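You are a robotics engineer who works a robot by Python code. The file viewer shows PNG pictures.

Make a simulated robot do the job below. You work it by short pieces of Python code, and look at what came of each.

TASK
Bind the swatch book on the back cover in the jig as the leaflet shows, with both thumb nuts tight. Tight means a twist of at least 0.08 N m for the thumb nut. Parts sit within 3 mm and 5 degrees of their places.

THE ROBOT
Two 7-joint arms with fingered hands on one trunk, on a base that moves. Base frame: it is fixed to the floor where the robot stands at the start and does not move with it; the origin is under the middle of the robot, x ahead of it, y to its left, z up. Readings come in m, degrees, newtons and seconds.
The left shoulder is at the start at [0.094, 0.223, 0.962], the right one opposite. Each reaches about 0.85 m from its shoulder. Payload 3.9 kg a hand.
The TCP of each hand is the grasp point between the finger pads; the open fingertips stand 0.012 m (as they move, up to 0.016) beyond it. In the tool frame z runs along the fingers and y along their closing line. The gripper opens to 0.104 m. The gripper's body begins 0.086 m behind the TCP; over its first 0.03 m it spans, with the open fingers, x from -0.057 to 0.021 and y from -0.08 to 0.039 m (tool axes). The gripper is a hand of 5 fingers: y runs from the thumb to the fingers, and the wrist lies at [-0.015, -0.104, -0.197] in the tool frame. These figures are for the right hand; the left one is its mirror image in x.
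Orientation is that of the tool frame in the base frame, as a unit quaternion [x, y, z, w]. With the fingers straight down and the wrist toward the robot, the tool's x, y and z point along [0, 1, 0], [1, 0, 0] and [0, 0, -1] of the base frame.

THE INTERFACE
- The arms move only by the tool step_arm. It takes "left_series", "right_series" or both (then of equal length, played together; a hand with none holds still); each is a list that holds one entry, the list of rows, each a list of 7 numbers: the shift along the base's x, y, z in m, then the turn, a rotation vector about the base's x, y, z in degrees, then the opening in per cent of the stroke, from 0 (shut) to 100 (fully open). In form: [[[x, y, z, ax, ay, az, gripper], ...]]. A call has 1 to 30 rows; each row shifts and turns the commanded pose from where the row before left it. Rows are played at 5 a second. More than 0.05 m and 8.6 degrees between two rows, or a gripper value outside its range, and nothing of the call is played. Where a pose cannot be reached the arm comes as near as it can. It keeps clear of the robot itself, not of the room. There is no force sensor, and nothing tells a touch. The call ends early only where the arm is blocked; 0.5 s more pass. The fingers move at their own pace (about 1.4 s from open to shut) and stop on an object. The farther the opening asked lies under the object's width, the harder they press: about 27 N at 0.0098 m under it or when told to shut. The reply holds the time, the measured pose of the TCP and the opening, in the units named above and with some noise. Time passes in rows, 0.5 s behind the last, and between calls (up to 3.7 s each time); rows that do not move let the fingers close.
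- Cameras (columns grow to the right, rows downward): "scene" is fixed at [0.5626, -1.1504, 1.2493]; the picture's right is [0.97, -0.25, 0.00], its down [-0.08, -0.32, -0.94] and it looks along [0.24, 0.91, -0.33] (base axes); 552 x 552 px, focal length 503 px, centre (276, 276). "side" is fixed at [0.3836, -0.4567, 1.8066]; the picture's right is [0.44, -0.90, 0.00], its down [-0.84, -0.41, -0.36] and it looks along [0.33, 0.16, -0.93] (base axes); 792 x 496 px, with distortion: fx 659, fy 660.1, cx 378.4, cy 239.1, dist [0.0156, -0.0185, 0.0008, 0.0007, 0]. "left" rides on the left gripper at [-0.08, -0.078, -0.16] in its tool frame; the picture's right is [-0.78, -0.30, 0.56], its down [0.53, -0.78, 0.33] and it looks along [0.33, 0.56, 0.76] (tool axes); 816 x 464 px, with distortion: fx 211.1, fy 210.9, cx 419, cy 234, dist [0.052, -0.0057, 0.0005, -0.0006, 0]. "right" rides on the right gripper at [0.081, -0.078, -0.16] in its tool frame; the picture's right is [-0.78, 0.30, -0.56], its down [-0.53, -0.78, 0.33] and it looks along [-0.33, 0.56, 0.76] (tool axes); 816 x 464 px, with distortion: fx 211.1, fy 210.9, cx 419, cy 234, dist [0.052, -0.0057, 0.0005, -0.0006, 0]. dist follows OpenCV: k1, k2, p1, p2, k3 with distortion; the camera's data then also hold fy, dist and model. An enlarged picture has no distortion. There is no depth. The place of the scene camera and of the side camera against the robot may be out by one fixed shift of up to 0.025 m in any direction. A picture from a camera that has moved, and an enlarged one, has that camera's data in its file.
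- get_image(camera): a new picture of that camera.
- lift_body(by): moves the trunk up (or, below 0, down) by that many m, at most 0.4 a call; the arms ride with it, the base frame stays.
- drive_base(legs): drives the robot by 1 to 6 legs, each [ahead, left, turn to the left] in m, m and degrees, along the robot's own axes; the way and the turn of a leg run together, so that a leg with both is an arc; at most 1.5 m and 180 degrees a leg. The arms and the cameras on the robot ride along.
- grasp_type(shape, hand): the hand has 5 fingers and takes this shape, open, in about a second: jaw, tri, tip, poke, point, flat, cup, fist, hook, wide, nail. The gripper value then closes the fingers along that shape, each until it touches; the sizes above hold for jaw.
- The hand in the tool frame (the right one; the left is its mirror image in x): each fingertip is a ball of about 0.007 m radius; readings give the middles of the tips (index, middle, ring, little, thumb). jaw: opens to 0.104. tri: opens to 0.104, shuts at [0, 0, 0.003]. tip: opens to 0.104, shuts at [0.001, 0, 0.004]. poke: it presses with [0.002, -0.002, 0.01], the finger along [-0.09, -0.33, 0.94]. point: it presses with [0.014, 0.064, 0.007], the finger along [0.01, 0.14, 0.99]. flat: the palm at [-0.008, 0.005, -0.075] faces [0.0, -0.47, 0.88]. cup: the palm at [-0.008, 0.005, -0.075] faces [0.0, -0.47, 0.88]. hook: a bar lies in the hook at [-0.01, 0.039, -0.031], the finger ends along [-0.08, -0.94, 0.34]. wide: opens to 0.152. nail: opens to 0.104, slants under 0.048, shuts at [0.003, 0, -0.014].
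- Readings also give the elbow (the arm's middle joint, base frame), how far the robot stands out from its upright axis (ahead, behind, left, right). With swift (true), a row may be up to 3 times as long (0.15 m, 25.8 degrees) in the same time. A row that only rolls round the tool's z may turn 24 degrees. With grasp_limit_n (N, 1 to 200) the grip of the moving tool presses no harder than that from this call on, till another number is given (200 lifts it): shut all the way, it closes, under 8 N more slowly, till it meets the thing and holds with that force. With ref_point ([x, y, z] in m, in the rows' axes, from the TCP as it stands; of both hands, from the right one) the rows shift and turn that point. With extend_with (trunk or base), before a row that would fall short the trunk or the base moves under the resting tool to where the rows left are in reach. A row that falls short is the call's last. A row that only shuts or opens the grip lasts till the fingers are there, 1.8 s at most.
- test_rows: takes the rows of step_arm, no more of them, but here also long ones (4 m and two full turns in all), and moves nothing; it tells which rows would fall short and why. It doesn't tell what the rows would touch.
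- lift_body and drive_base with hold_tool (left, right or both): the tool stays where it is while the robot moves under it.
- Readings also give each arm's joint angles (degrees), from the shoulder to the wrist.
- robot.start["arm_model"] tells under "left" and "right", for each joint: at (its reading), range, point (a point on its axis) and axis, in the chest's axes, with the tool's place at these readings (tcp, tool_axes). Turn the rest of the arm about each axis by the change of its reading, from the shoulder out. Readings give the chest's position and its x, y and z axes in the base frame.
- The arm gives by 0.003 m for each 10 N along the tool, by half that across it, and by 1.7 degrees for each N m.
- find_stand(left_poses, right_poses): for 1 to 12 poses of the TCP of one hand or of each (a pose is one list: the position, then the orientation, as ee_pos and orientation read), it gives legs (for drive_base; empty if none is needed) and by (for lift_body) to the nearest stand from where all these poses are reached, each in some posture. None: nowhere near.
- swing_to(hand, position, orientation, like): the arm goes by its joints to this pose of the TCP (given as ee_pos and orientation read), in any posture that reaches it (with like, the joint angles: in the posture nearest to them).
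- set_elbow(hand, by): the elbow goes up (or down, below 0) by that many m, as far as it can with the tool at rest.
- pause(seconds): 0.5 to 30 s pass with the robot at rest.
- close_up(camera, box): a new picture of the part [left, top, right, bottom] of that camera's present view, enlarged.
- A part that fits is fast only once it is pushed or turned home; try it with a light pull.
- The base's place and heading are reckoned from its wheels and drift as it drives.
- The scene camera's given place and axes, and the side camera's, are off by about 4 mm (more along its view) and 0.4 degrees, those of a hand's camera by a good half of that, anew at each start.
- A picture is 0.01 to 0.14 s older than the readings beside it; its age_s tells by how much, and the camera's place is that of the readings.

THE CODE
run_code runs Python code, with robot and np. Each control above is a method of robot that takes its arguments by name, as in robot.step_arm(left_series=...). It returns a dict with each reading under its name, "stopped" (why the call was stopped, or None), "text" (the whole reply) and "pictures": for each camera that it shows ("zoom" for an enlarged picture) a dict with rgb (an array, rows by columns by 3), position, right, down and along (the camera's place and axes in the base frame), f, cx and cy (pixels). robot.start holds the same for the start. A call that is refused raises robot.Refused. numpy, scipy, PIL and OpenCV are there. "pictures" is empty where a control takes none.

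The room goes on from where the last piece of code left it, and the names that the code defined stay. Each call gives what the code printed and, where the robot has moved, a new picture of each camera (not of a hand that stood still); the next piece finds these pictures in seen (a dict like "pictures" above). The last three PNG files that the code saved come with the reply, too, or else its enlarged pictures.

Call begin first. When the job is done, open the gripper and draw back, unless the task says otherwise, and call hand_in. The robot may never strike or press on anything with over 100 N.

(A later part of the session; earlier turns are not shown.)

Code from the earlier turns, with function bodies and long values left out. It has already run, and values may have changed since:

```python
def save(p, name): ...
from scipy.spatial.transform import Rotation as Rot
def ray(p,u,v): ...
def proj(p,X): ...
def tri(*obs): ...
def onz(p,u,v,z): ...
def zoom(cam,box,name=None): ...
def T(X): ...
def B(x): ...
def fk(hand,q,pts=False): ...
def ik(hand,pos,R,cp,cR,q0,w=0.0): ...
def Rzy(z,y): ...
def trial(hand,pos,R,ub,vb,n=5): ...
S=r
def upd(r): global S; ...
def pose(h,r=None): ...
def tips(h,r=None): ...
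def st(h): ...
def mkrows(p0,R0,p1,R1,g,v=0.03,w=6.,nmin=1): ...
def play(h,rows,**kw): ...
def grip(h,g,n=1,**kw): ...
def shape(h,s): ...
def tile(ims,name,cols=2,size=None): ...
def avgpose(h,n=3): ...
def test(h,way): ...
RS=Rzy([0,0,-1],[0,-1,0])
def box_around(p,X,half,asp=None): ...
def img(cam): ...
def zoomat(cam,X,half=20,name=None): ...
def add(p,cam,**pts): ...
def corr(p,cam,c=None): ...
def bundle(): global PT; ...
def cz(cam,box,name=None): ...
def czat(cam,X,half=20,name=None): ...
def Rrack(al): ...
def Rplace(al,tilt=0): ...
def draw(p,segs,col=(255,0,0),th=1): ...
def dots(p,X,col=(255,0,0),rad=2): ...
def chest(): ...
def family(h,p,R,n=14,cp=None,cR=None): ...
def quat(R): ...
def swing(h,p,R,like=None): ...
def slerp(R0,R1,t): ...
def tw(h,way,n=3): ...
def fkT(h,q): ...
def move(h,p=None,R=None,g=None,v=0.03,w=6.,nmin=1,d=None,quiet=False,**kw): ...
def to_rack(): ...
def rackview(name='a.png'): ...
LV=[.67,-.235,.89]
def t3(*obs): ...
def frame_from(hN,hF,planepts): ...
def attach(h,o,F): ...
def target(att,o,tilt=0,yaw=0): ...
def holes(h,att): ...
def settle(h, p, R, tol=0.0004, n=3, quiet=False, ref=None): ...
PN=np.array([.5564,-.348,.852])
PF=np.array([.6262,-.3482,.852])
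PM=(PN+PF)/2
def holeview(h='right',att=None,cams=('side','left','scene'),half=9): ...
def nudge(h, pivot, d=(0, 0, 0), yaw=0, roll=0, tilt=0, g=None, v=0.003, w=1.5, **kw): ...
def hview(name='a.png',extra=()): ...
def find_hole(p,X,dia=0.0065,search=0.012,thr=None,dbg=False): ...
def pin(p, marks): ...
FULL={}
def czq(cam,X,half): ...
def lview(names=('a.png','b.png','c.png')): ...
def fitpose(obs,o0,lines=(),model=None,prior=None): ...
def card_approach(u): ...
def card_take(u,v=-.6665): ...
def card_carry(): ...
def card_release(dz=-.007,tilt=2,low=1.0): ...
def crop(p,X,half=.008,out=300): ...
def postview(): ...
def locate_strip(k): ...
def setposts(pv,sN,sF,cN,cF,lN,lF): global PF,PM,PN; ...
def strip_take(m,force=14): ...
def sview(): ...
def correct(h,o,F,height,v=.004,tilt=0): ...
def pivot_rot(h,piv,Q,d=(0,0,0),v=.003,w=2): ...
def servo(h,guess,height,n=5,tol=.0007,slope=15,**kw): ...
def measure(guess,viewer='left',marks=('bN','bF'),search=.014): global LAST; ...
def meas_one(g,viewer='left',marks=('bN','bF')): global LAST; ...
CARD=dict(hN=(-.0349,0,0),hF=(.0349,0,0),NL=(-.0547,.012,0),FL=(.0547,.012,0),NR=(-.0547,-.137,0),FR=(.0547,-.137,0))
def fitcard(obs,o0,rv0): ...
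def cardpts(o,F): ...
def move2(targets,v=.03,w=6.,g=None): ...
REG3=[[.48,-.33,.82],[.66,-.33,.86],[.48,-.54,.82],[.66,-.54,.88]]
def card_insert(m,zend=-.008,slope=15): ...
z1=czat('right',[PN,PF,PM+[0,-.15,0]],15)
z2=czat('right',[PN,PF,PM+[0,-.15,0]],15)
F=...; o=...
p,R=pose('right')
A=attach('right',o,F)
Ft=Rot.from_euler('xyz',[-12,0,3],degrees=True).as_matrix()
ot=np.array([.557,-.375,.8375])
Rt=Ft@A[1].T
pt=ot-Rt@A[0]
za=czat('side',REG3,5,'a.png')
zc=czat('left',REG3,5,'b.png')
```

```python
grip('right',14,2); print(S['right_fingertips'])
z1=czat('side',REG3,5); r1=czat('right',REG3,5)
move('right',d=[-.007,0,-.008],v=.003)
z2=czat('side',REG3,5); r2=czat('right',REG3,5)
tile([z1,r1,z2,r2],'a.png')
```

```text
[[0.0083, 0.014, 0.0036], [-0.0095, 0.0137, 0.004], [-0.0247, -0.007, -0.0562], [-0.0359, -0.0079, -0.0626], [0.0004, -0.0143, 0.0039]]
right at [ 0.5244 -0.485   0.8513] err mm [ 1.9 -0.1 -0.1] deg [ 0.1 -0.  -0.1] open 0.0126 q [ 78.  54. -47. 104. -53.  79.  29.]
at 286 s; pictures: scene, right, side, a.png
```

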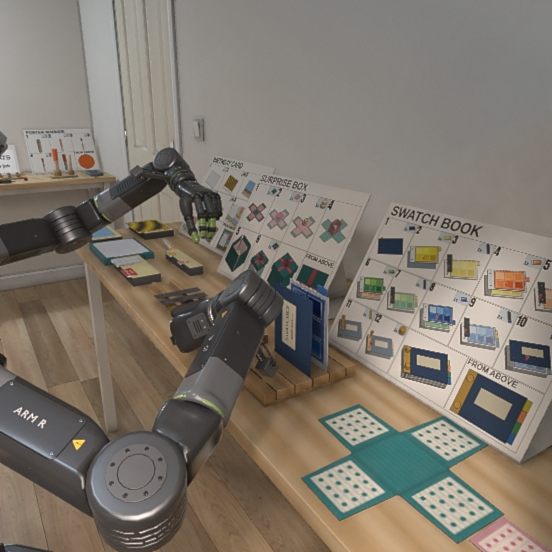

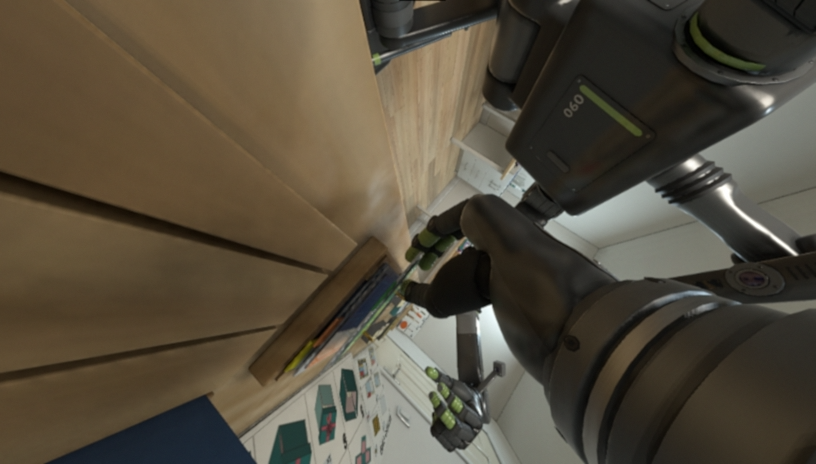

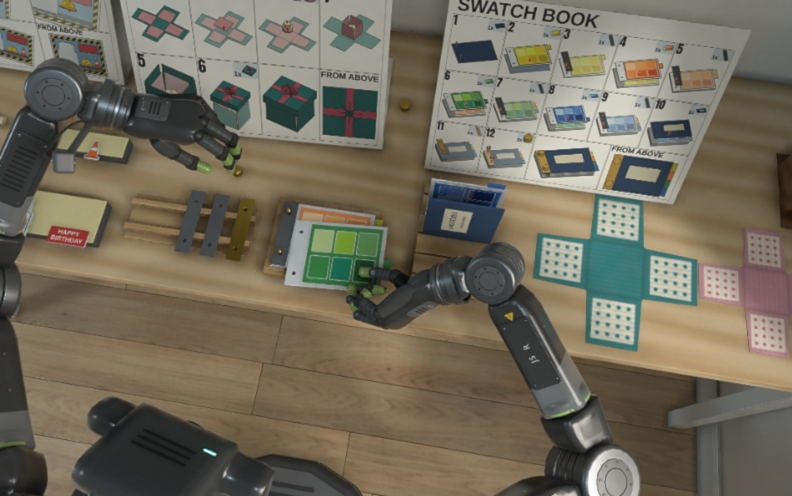

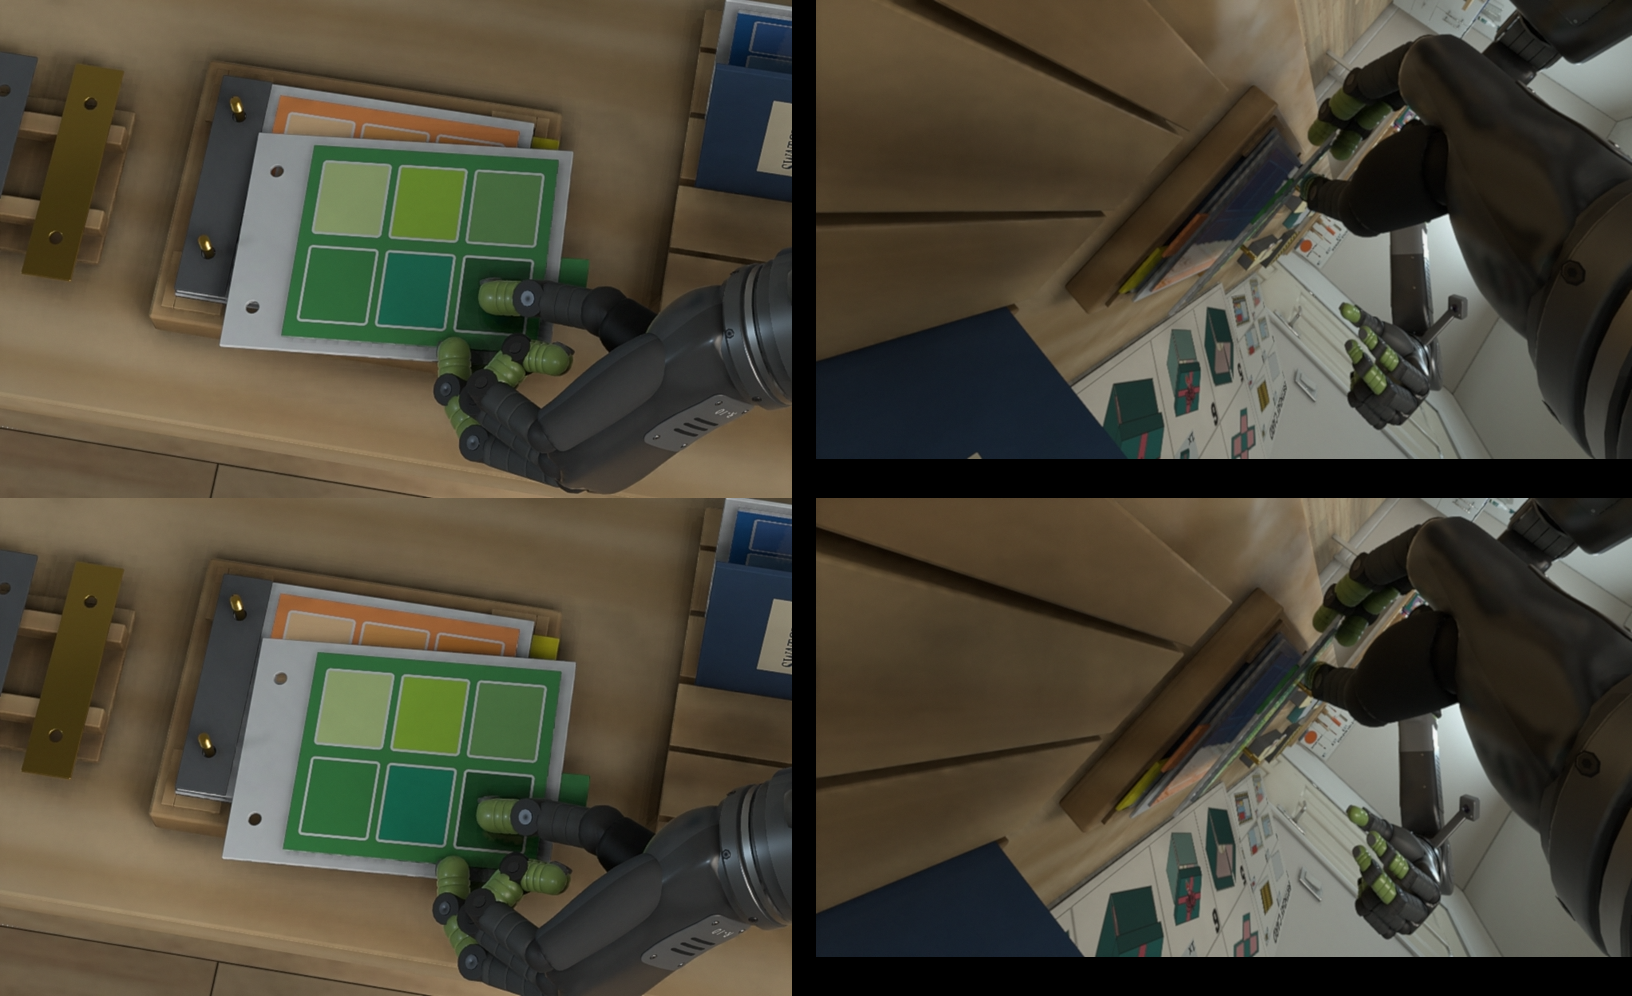

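```python
grip('right',30,2)
z1=czat('side',REG3,5); r1=czat('right',REG3,5)
move('right',d=[-.010,0,0],v=.004)
z2=czat('side',REG3,5); r2=czat('right',REG3,5)
tile([z1,r1,z2,r2],'a.png')
print(tips('right'))
```

```text
right at [ 0.5147 -0.4848  0.8493] err mm [ 2.2  0.1 -2.1] deg [ 0.1  0.2 -0.1] open 0.0322 q [ 77.  56. -46. 106. -52.  78.  30.]
[[ 0.4981 -0.4781  0.8331]
 [ 0.4957 -0.4699  0.8476]
 [ 0.4922 -0.5204  0.8944]
 [ 0.4883 -0.5204  0.9068]
 [ 0.5354 -0.489   0.856 ]]
at 288 s; pictures: scene, right, side, a.png
```

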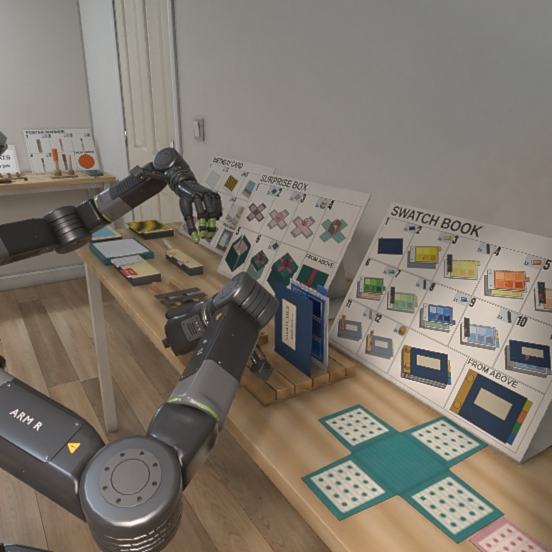

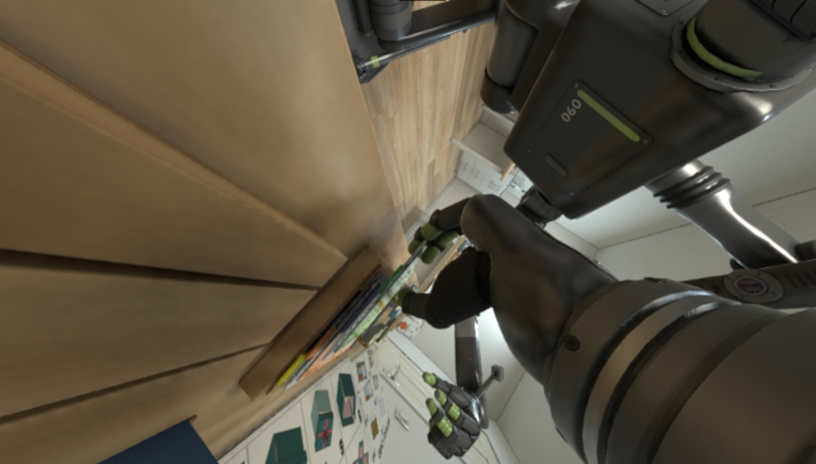

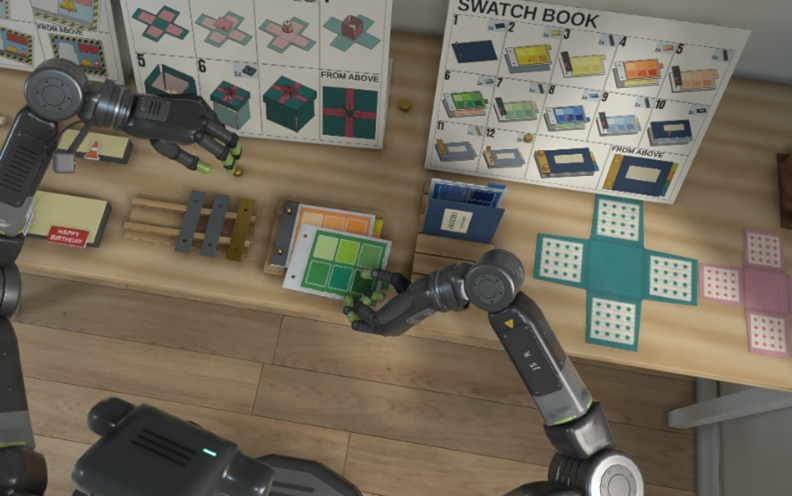

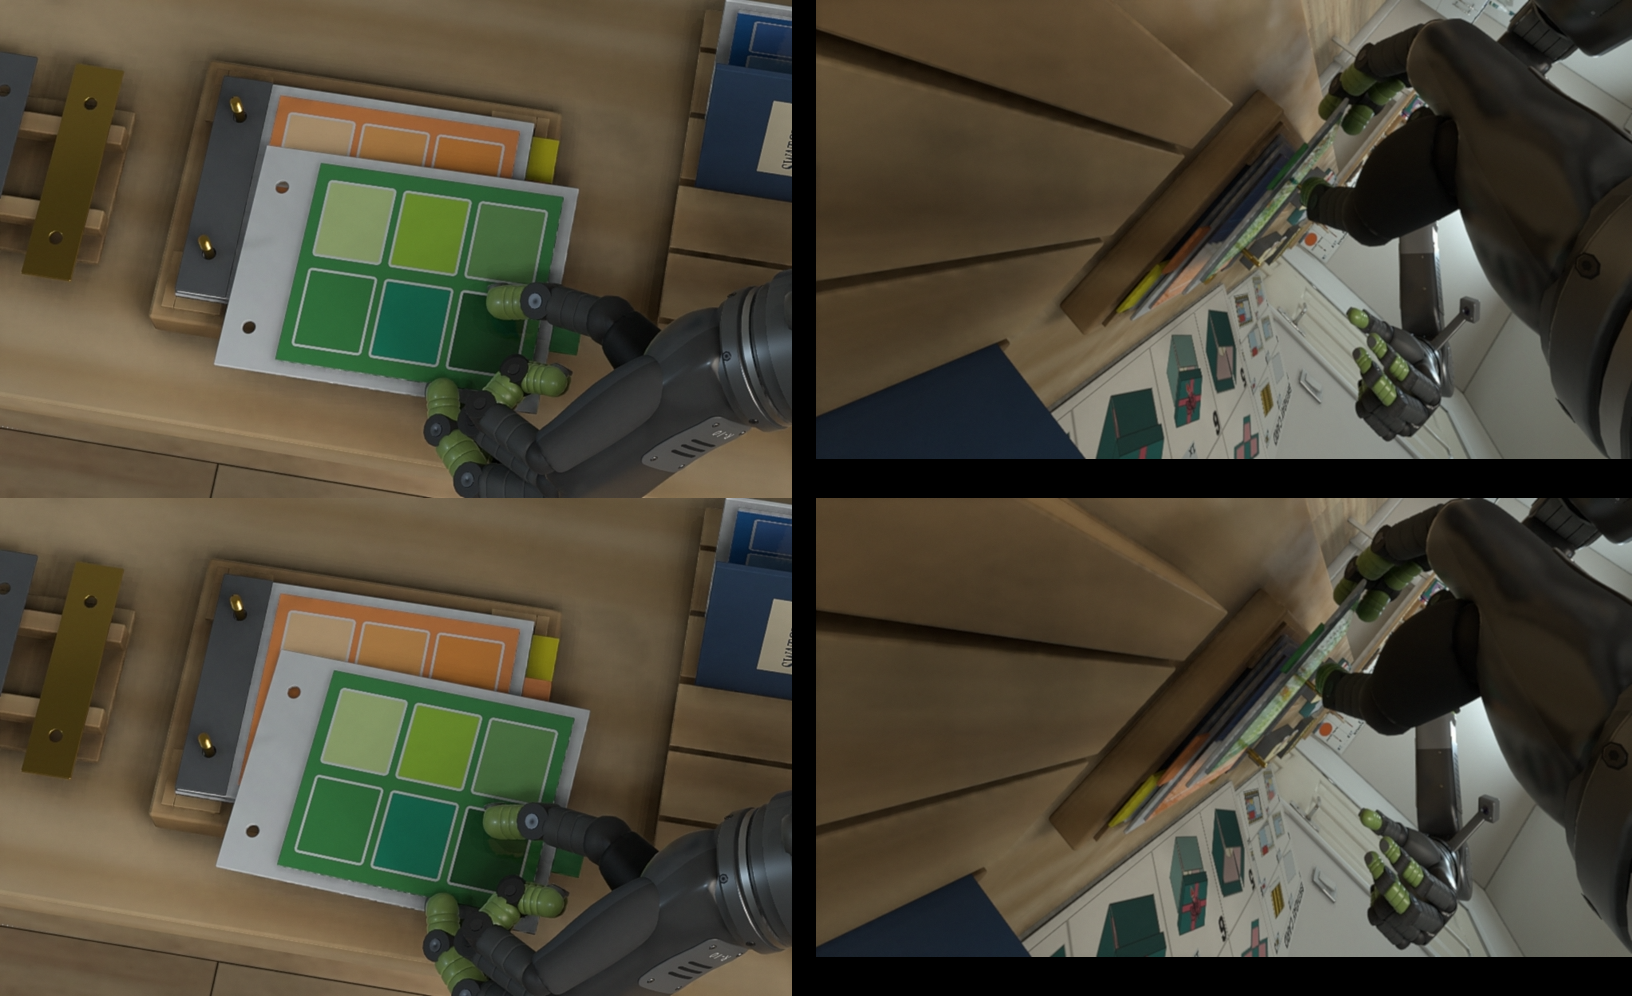

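```python
move('right',d=[.014,0,-.002],v=.004)
move('left',[.575,-.39,.90],RS,g=0,grasp_limit_n=8)
move('left',[.568,-.40,.862],RS,v=.01)
print(tips('left'),tips('right'))
za=czat('side',REG3,5,'a.png'); zc=czat('left',REG3,5,'b.png'); zr=czat('right',REG3,5,'c.png')
```

```text
right at [ 0.5276 -0.4847  0.8486] err mm [ 1.2  0.1 -0.8] deg [ 0.   0.1 -0. ] open 0.0317 q [ 78.  54. -47. 102. -53.  80.  29.]
left at [ 0.5753 -0.3914  0.8979] err mm [ 0.3 -1.4 -2.1] deg [-0.1  0.   0.1] open 0.0 q [109.  17. -67.  78. 104. -80. -28.]
left at [ 0.5667 -0.3996  0.8609] err mm [-1.3  0.4 -1.1] deg [0.  0.  0.1] open 0.0 q [106.  18. -70.  82. 102. -76. -26.]
[[ 0.5583 -0.4016  0.8567]
 [ 0.5761 -0.4013  0.8582]
 [ 0.5914 -0.3944  0.9256]
 [ 0.6037 -0.3936  0.9308]
 [ 0.5663 -0.3957  0.858 ]] [[ 0.5122 -0.4792  0.8301]
 [ 0.5078 -0.4703  0.8448]
 [ 0.5051 -0.521   0.8927]
 [ 0.5012 -0.521   0.9051]
 [ 0.5483 -0.4896  0.8543]]
at 293 s; pictures: scene, right, left, side, a.png, b.png, c.png
```

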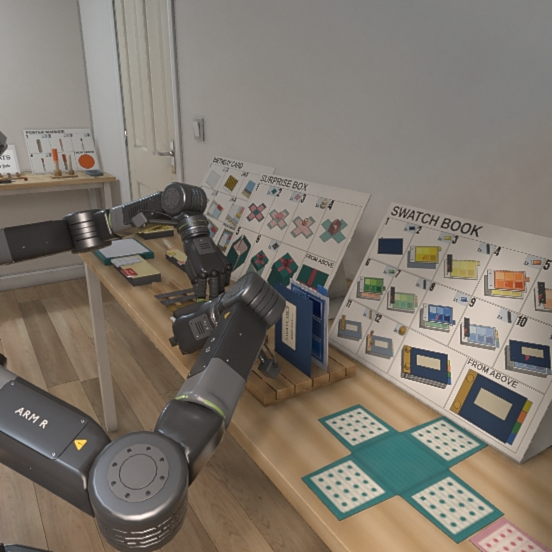

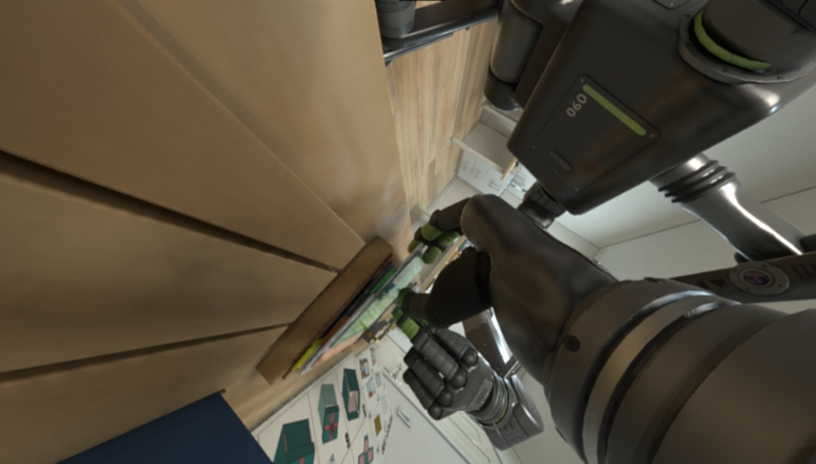

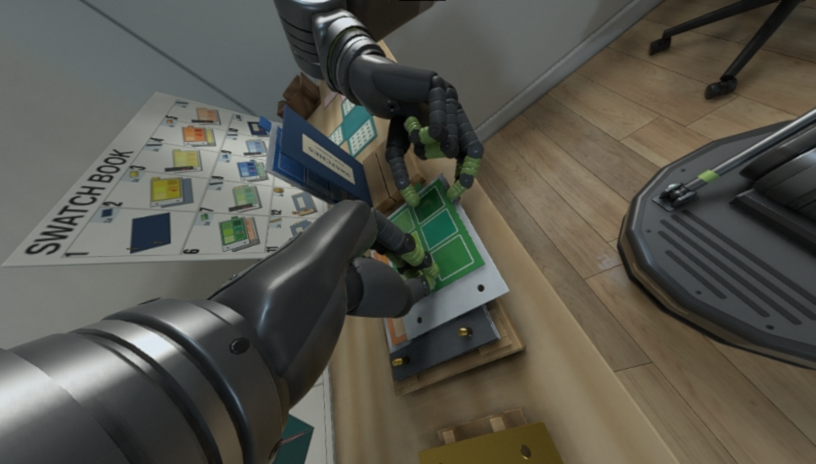

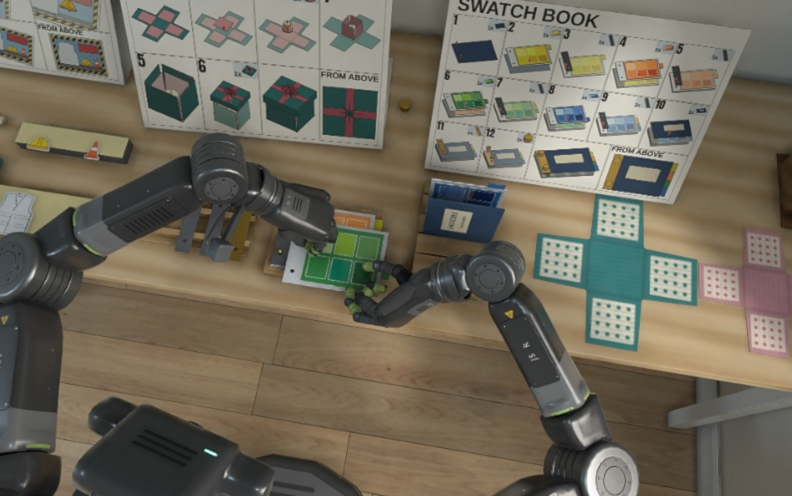

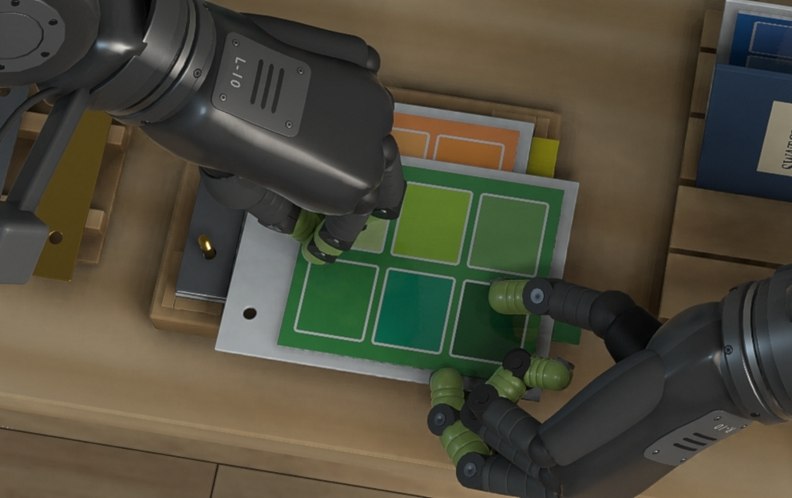

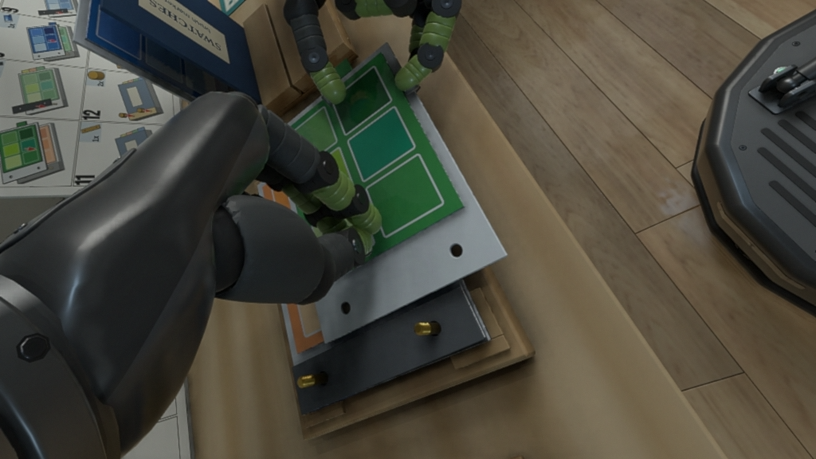

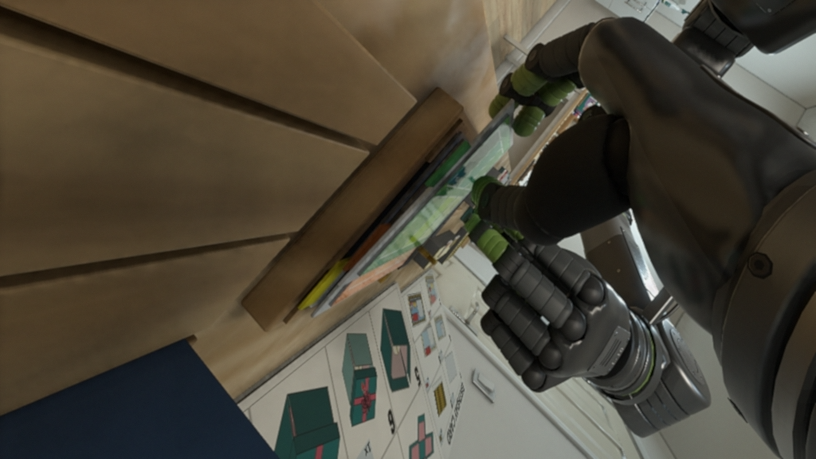

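```python
move('left',d=[0,0,-.0125],v=.003)
print(tips('left')[[0,1,4]])
r1=czat('right',[[.568,-.40,.836]],30)
move('right',d=[-.010,0,-.002],v=.003)
z1=czat('side',REG3,5)
move('right',d=[-.012,0,0],v=.004)
z2=czat('side',REG3,5); r2=czat('right',REG3,5)
tile([r1,z1,r2,z2],'a.png')
```

```text
left at [ 0.5678 -0.4005  0.8482] err mm [-0.2 -0.5 -1.3] deg [-0.1  0.   0.1] open 0.0 q [104.  18. -70.  82. 101. -75. -27.]
[[ 0.5594 -0.4025  0.844 ]
 [ 0.5772 -0.4023  0.8455]
 [ 0.5674 -0.3966  0.8453]]
right at [ 0.5176 -0.4858  0.8457] err mm [ 1.1 -0.9 -1.7] deg [ 0.1  0.2 -0.1] open 0.0318 q [ 76.  55. -47. 105. -53.  78.  29.]
right at [ 0.5059 -0.4858  0.8458] err mm [ 1.4 -1.  -1.6] deg [ 0.1  0.2 -0.1] open 0.0322 q [ 75.  57. -46. 108. -52.  77.  30.]
at 297 s; pictures: scene, right, left, side, a.png
```

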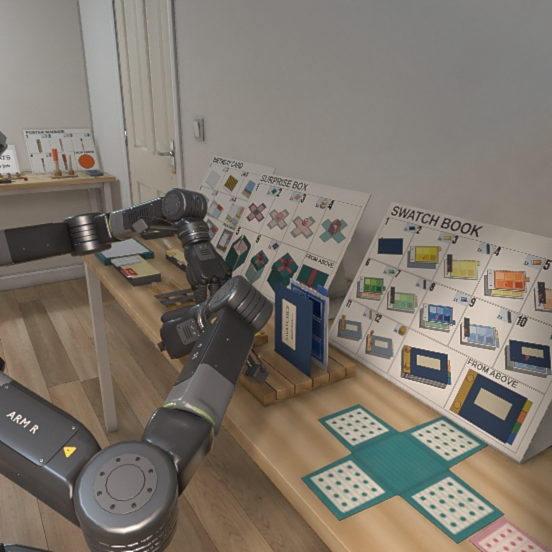

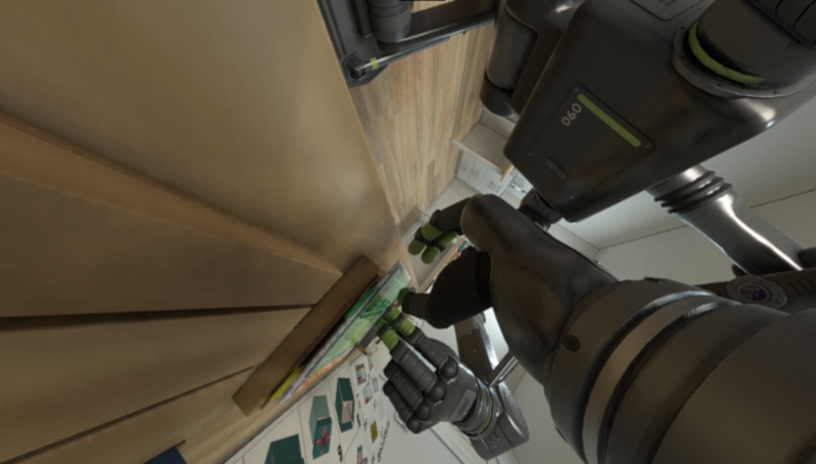

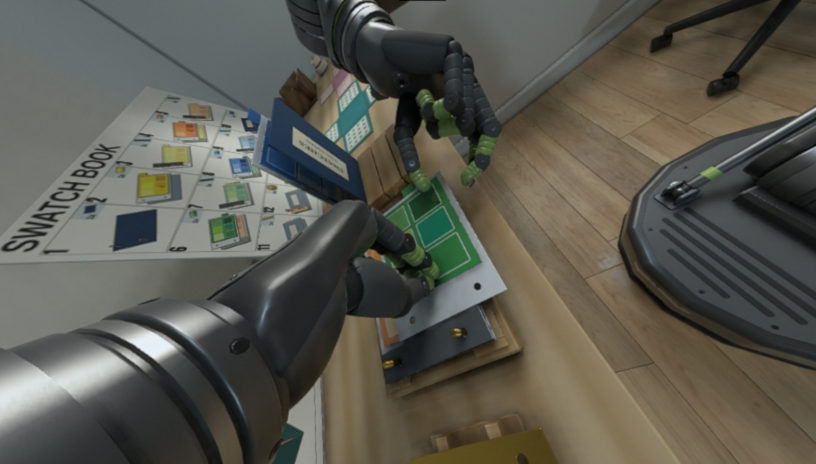

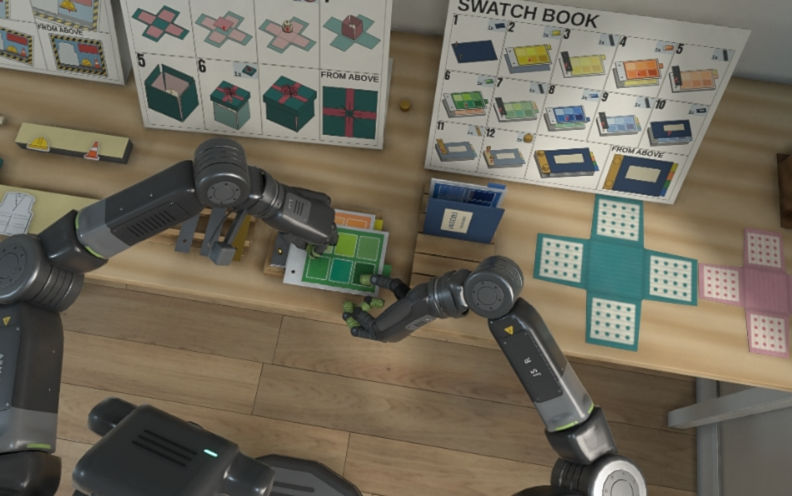

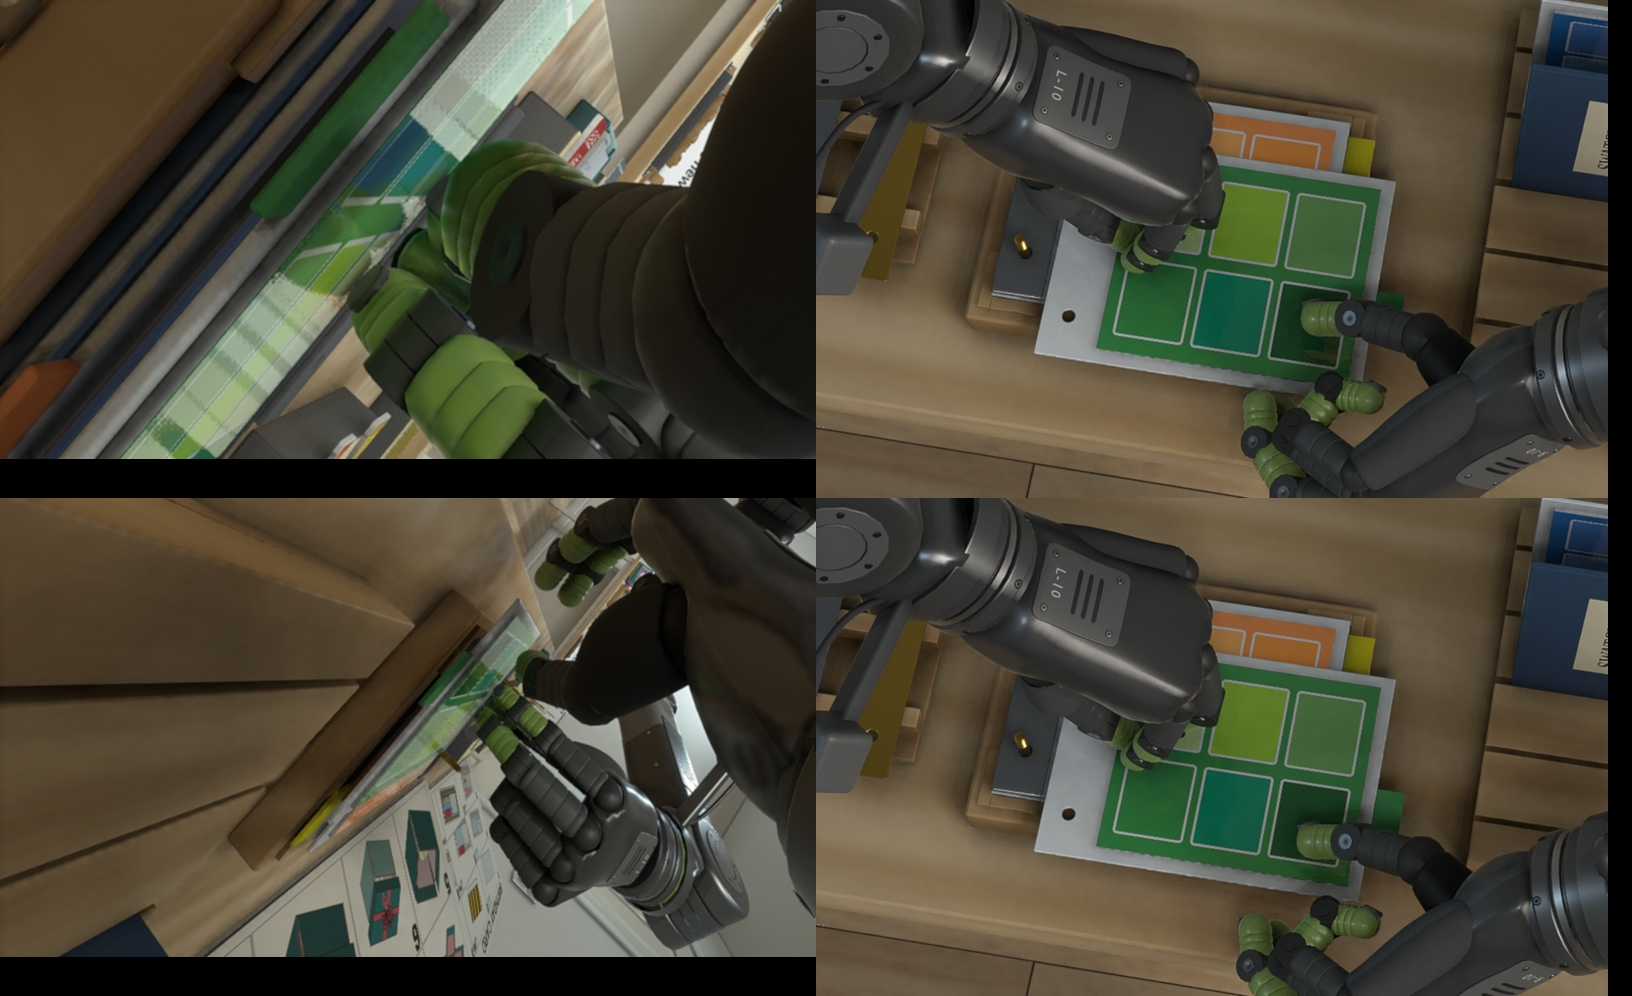

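```python
move('right',d=[0,0,.05],v=.01)
def Rcorner(al,pitch):
    a=np.radians(al); R=Rzy([np.cos(a),np.sin(a),0],[0,0,-1])
    return Rot.from_rotvec(np.array([-np.sin(a),np.cos(a),0])*np.radians(pitch)).as_matrix()@R
Rc=Rcorner(45,15); print(Rc)
move('right',[.50,-.54,.91],Rc,g=9)
move('left',d=[-.002,-.022,0],v=.004)
move('left',d=[0,0,.03],v=.006)
move('left',LV,RS,g=28,quiet=True)
FULL.clear()
za=czat('side',REG3,8,'a.png'); zc=czat('left',REG3,8,'b.png'); zb=czat('scene',REG3,5,'c.png')
```

```text
right at [ 0.5067 -0.486   0.8946] err mm [ 2.2 -1.1 -2.8] deg [ 0.   0.1 -0.1] open 0.0322 q [ 82.  56. -46. 107. -50.  80.  35.]
[[ 0.7071 -0.183   0.683 ]
 [-0.7071 -0.183   0.683 ]
 [ 0.     -0.9659 -0.2588]]
right at [ 0.5014 -0.5412  0.9084] err mm [ 1.4 -1.2 -1.6] deg [ 0.  -0.   0.4] open 0.0094 q [ 87.  70. -43. 134. -87.  78.  17.]
left at [ 0.5657 -0.4224  0.8492] err mm [-0.3 -0.4 -0.3] deg [0.  0.  0.1] open 0.0 q [105.  15. -70.  80. 100. -74. -26.]
left at [ 0.566  -0.4232  0.8766] err mm [ 0.  -1.2 -2.9] deg [-0.1  0.   0.1] open 0.0 q [108.  14. -70.  79. 102. -76. -25.]
at 306 s; pictures: scene, right, left, side, a.png, b.png, c.png
```

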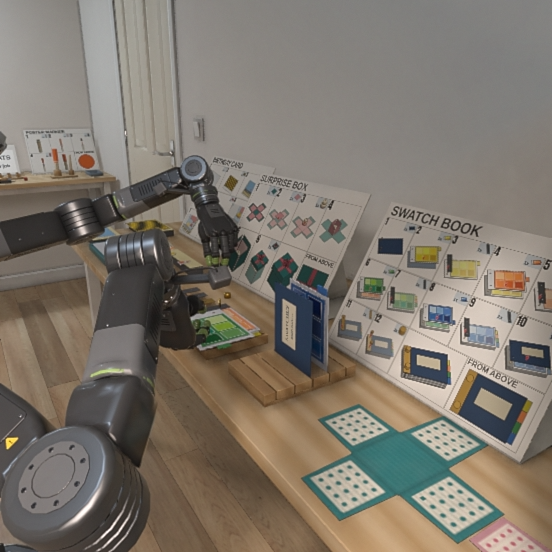

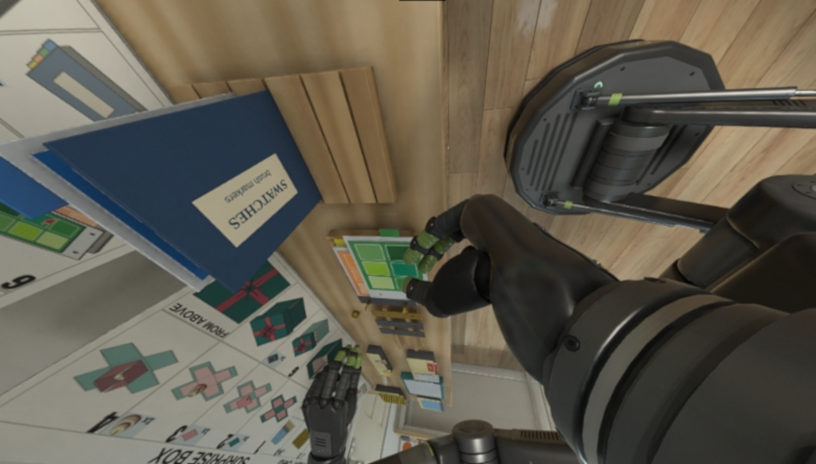

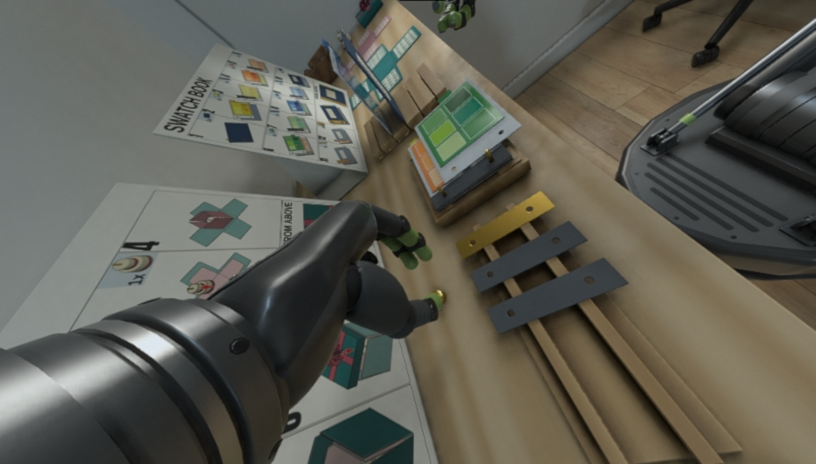

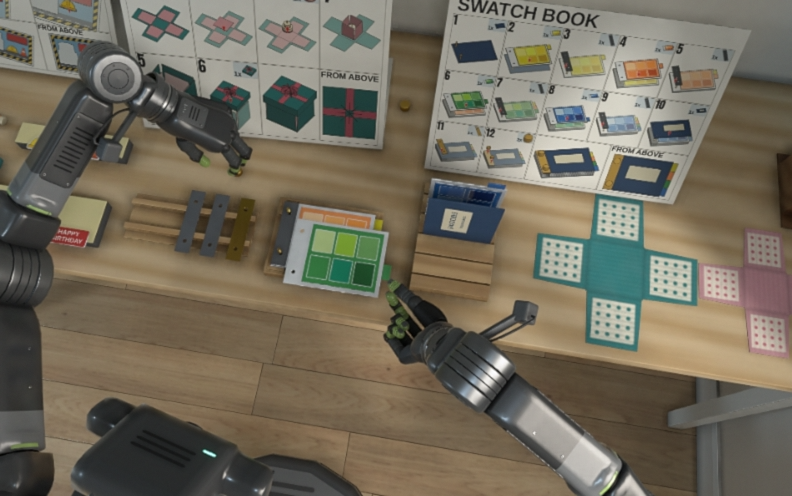

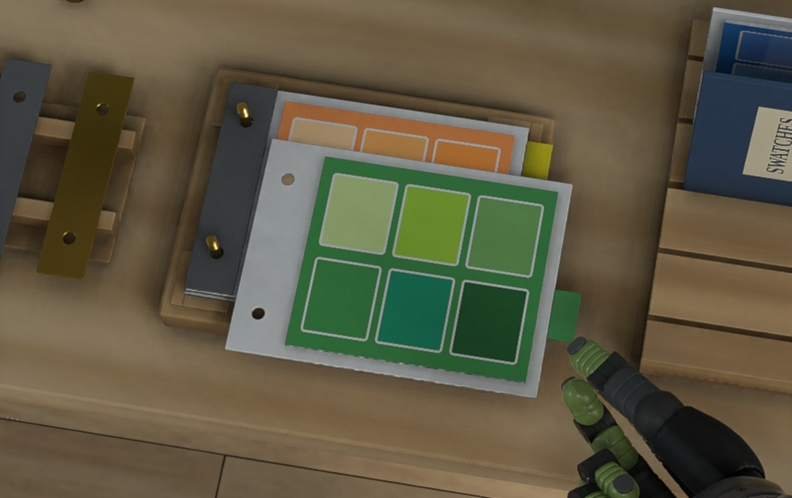

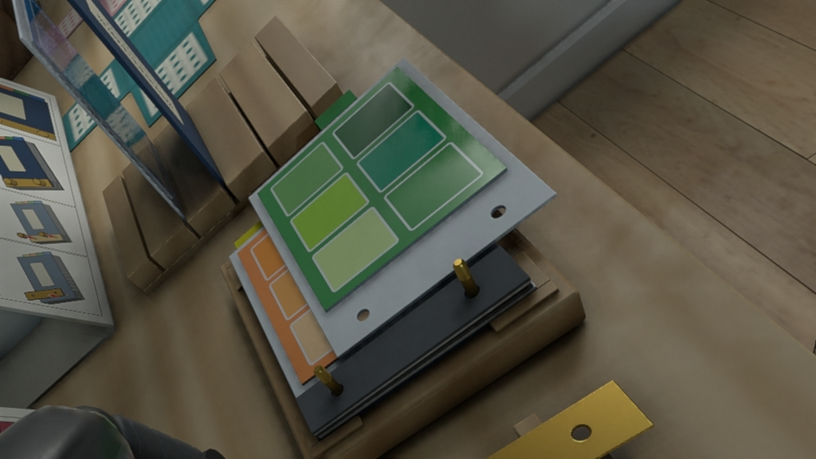

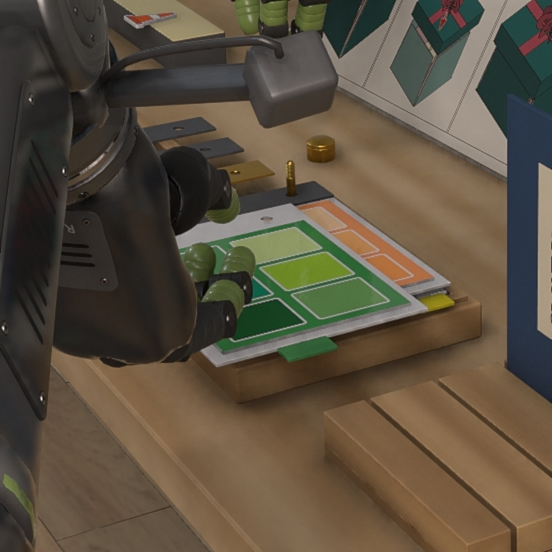

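```python
o,F=fitcard([(za,'NL',(226,348)),(za,'FL',(272,139)),(za,'FR',(572,184)),(za,'NR',(536,396)),(za,'hN',(258,313)),(za,'hF',(288,179)),
 (zc,'NL',(556,193),.6),(zc,'hN',(498,211),.6),(zc,'NR',(403,61),.6),(zc,'hF',(363,315),.6),(zc,'FL',(337,357),.6),(zb,'NR',(213,363)),(zb,'FR',(427,308)),(zb,'hF',(267,218))],[.56,-.37,.835],[0,0,0])
move('left',[.575,-.405,.90],RS,g=0,quiet=True)
move('left',[.574,-.42,.858],RS,v=.012,quiet=True)
move('left',[.574,-.42,.8462],RS,v=.003)
print(tips('left')[[0,1,4]])
s1=czat('scene',[[.574,-.42,.836]],22)
move('left',d=[-.001,-.022,0],v=.004)
z1=czat('side',REG3,8)
tile([s1,z1],'a.png')
```

```text
res [-0.8  0.3 -0.  -0.2  0.2  0.2  0.1  1.  -0.   0.2 -0.1  0.  -0.3  0.1 -0.4  0.3  0.  -0.6 -0.2  0.2  0.   0.3  1.  -0.1  0.4 -0.1 -0.4 -0.1]
hN [ 0.5285 -0.3743  0.8341]
hF [ 0.5983 -0.3745  0.8335]
NL [ 0.5088 -0.3623  0.8343]
FL [ 0.6182 -0.3626  0.8334]
NR [ 0.5084 -0.5113  0.8336]
FR [ 0.6178 -0.5116  0.8327]
[[ 1.      0.0026  0.0083]
 [-0.0026  1.     -0.0052]
 [-0.0083  0.0052  1.    ]]
left at [ 0.5731 -0.4208  0.8455] err mm [-0.9 -0.8 -0.7] deg [-0.2  0.   0.1] open 0.0 q [105.  15. -71.  78. 101. -74. -27.]
[[ 0.5637 -0.4224  0.841 ]
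 [ 0.5821 -0.4228  0.8431]
 [ 0.5728 -0.4164  0.8431]]
left at [ 0.5735 -0.4415  0.8458] err mm [ 0.5  0.5 -0.4] deg [0.  0.  0.1] open 0.0 q [105.  12. -71.  76. 100. -74. -26.]
at 312 s; pictures: scene, left, side, a.png
```

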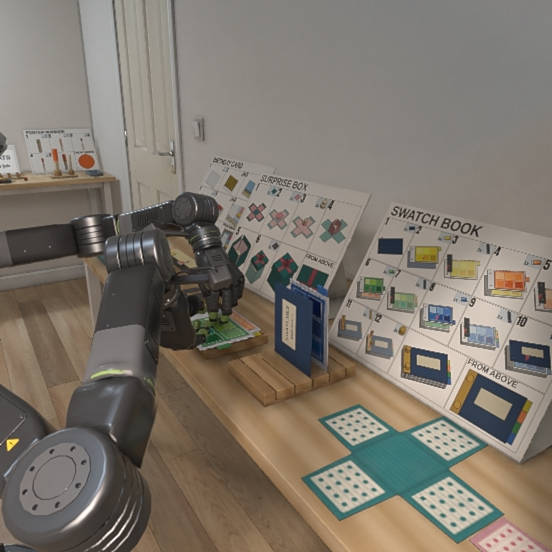

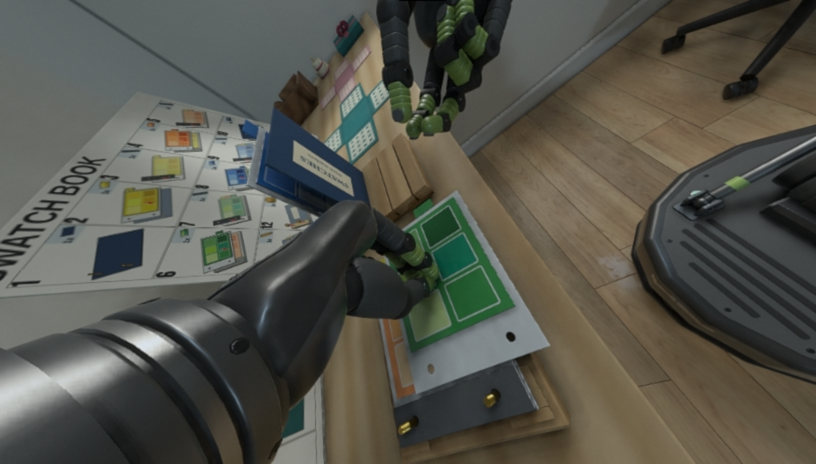

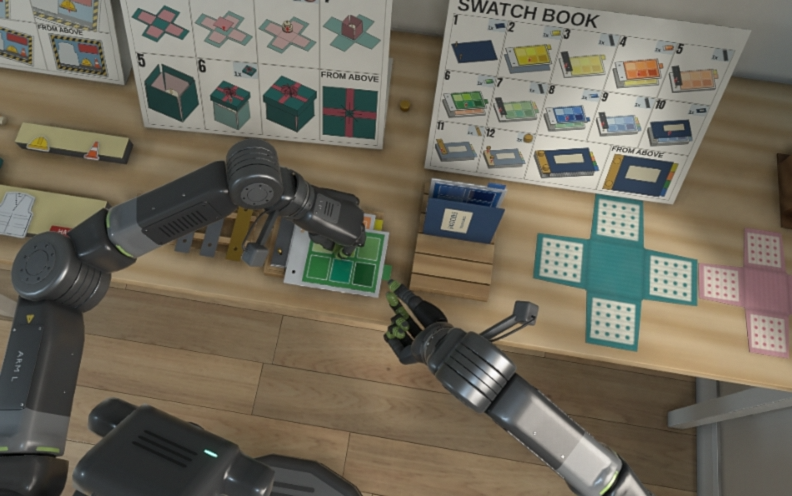

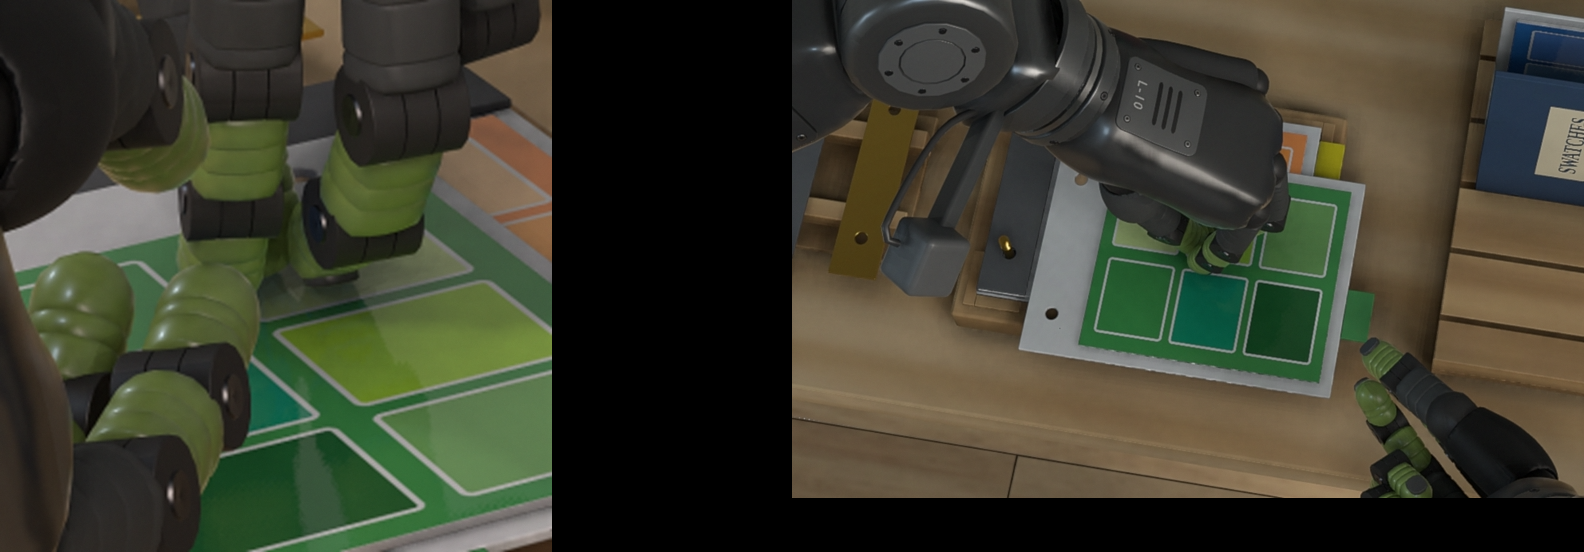

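```python
move('left',d=[0,.03,.05],v=.015,quiet=True)
shape('left','point'); upd(robot.pause(seconds=.5)); print(S['left_fingertips'],S['left_opening'])
tipL=np.array([-.014,.064,.007])
def tipto(X,R,**kw): return move('left',np.array(X)-R@tipL,R,**kw)
tipto([.570,-.435,.87],RS)
tipto([.570,-.435,.845],RS,v=.008)
print(tips('left'))
tipto([.570,-.435,.8345],RS,v=.003)
print(tips('left')[0])
s1=czat('scene',[[.570,-.435,.836]],22)
move('left',d=[-.003,-.008,0],v=.003)
z1=czat('side',REG3,8)
tile([s1,z1],'a.png')
```

```text
[[-0.0142, 0.0631, 0.0006], [0.0097, -0.0072, -0.0573], [0.0247, -0.01, -0.0617], [0.0365, -0.0092, -0.0661], [-0.0183, 0.0311, -0.027]] 0.0961
left at [ 0.5828 -0.3719  0.8758] err mm [-1.2 -0.9 -1.2] deg [-0.1  0.   0. ] open 0.0961 q [106.  20. -68.  79. 104. -79. -31.]
left at [ 0.5835 -0.3712  0.849 ] err mm [-0.5 -0.2 -3. ] deg [0.  0.  0.1] open 0.0961 q [104.  21. -70.  80. 103. -77. -31.]
[[ 0.5698 -0.4324  0.849 ]
 [ 0.5931 -0.364   0.9063]
 [ 0.6087 -0.3621  0.9115]
 [ 0.6203 -0.3616  0.9164]
 [ 0.5652 -0.4024  0.876 ]]
left at [ 0.5836 -0.371   0.8403] err mm [-0.4  0.  -1.2] deg [-0.1  0.   0.1] open 0.0961 q [103.  21. -70.  80. 102. -76. -32.]
[ 0.5695 -0.4343  0.8409]
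left at [ 0.581  -0.3795  0.8406] err mm [ 0.  -0.5 -0.9] deg [-0.2  0.   0. ] open 0.0 q [103.  20. -70.  81. 102. -76. -31.]
at 320 s; pictures: scene, left, side, a.png
```

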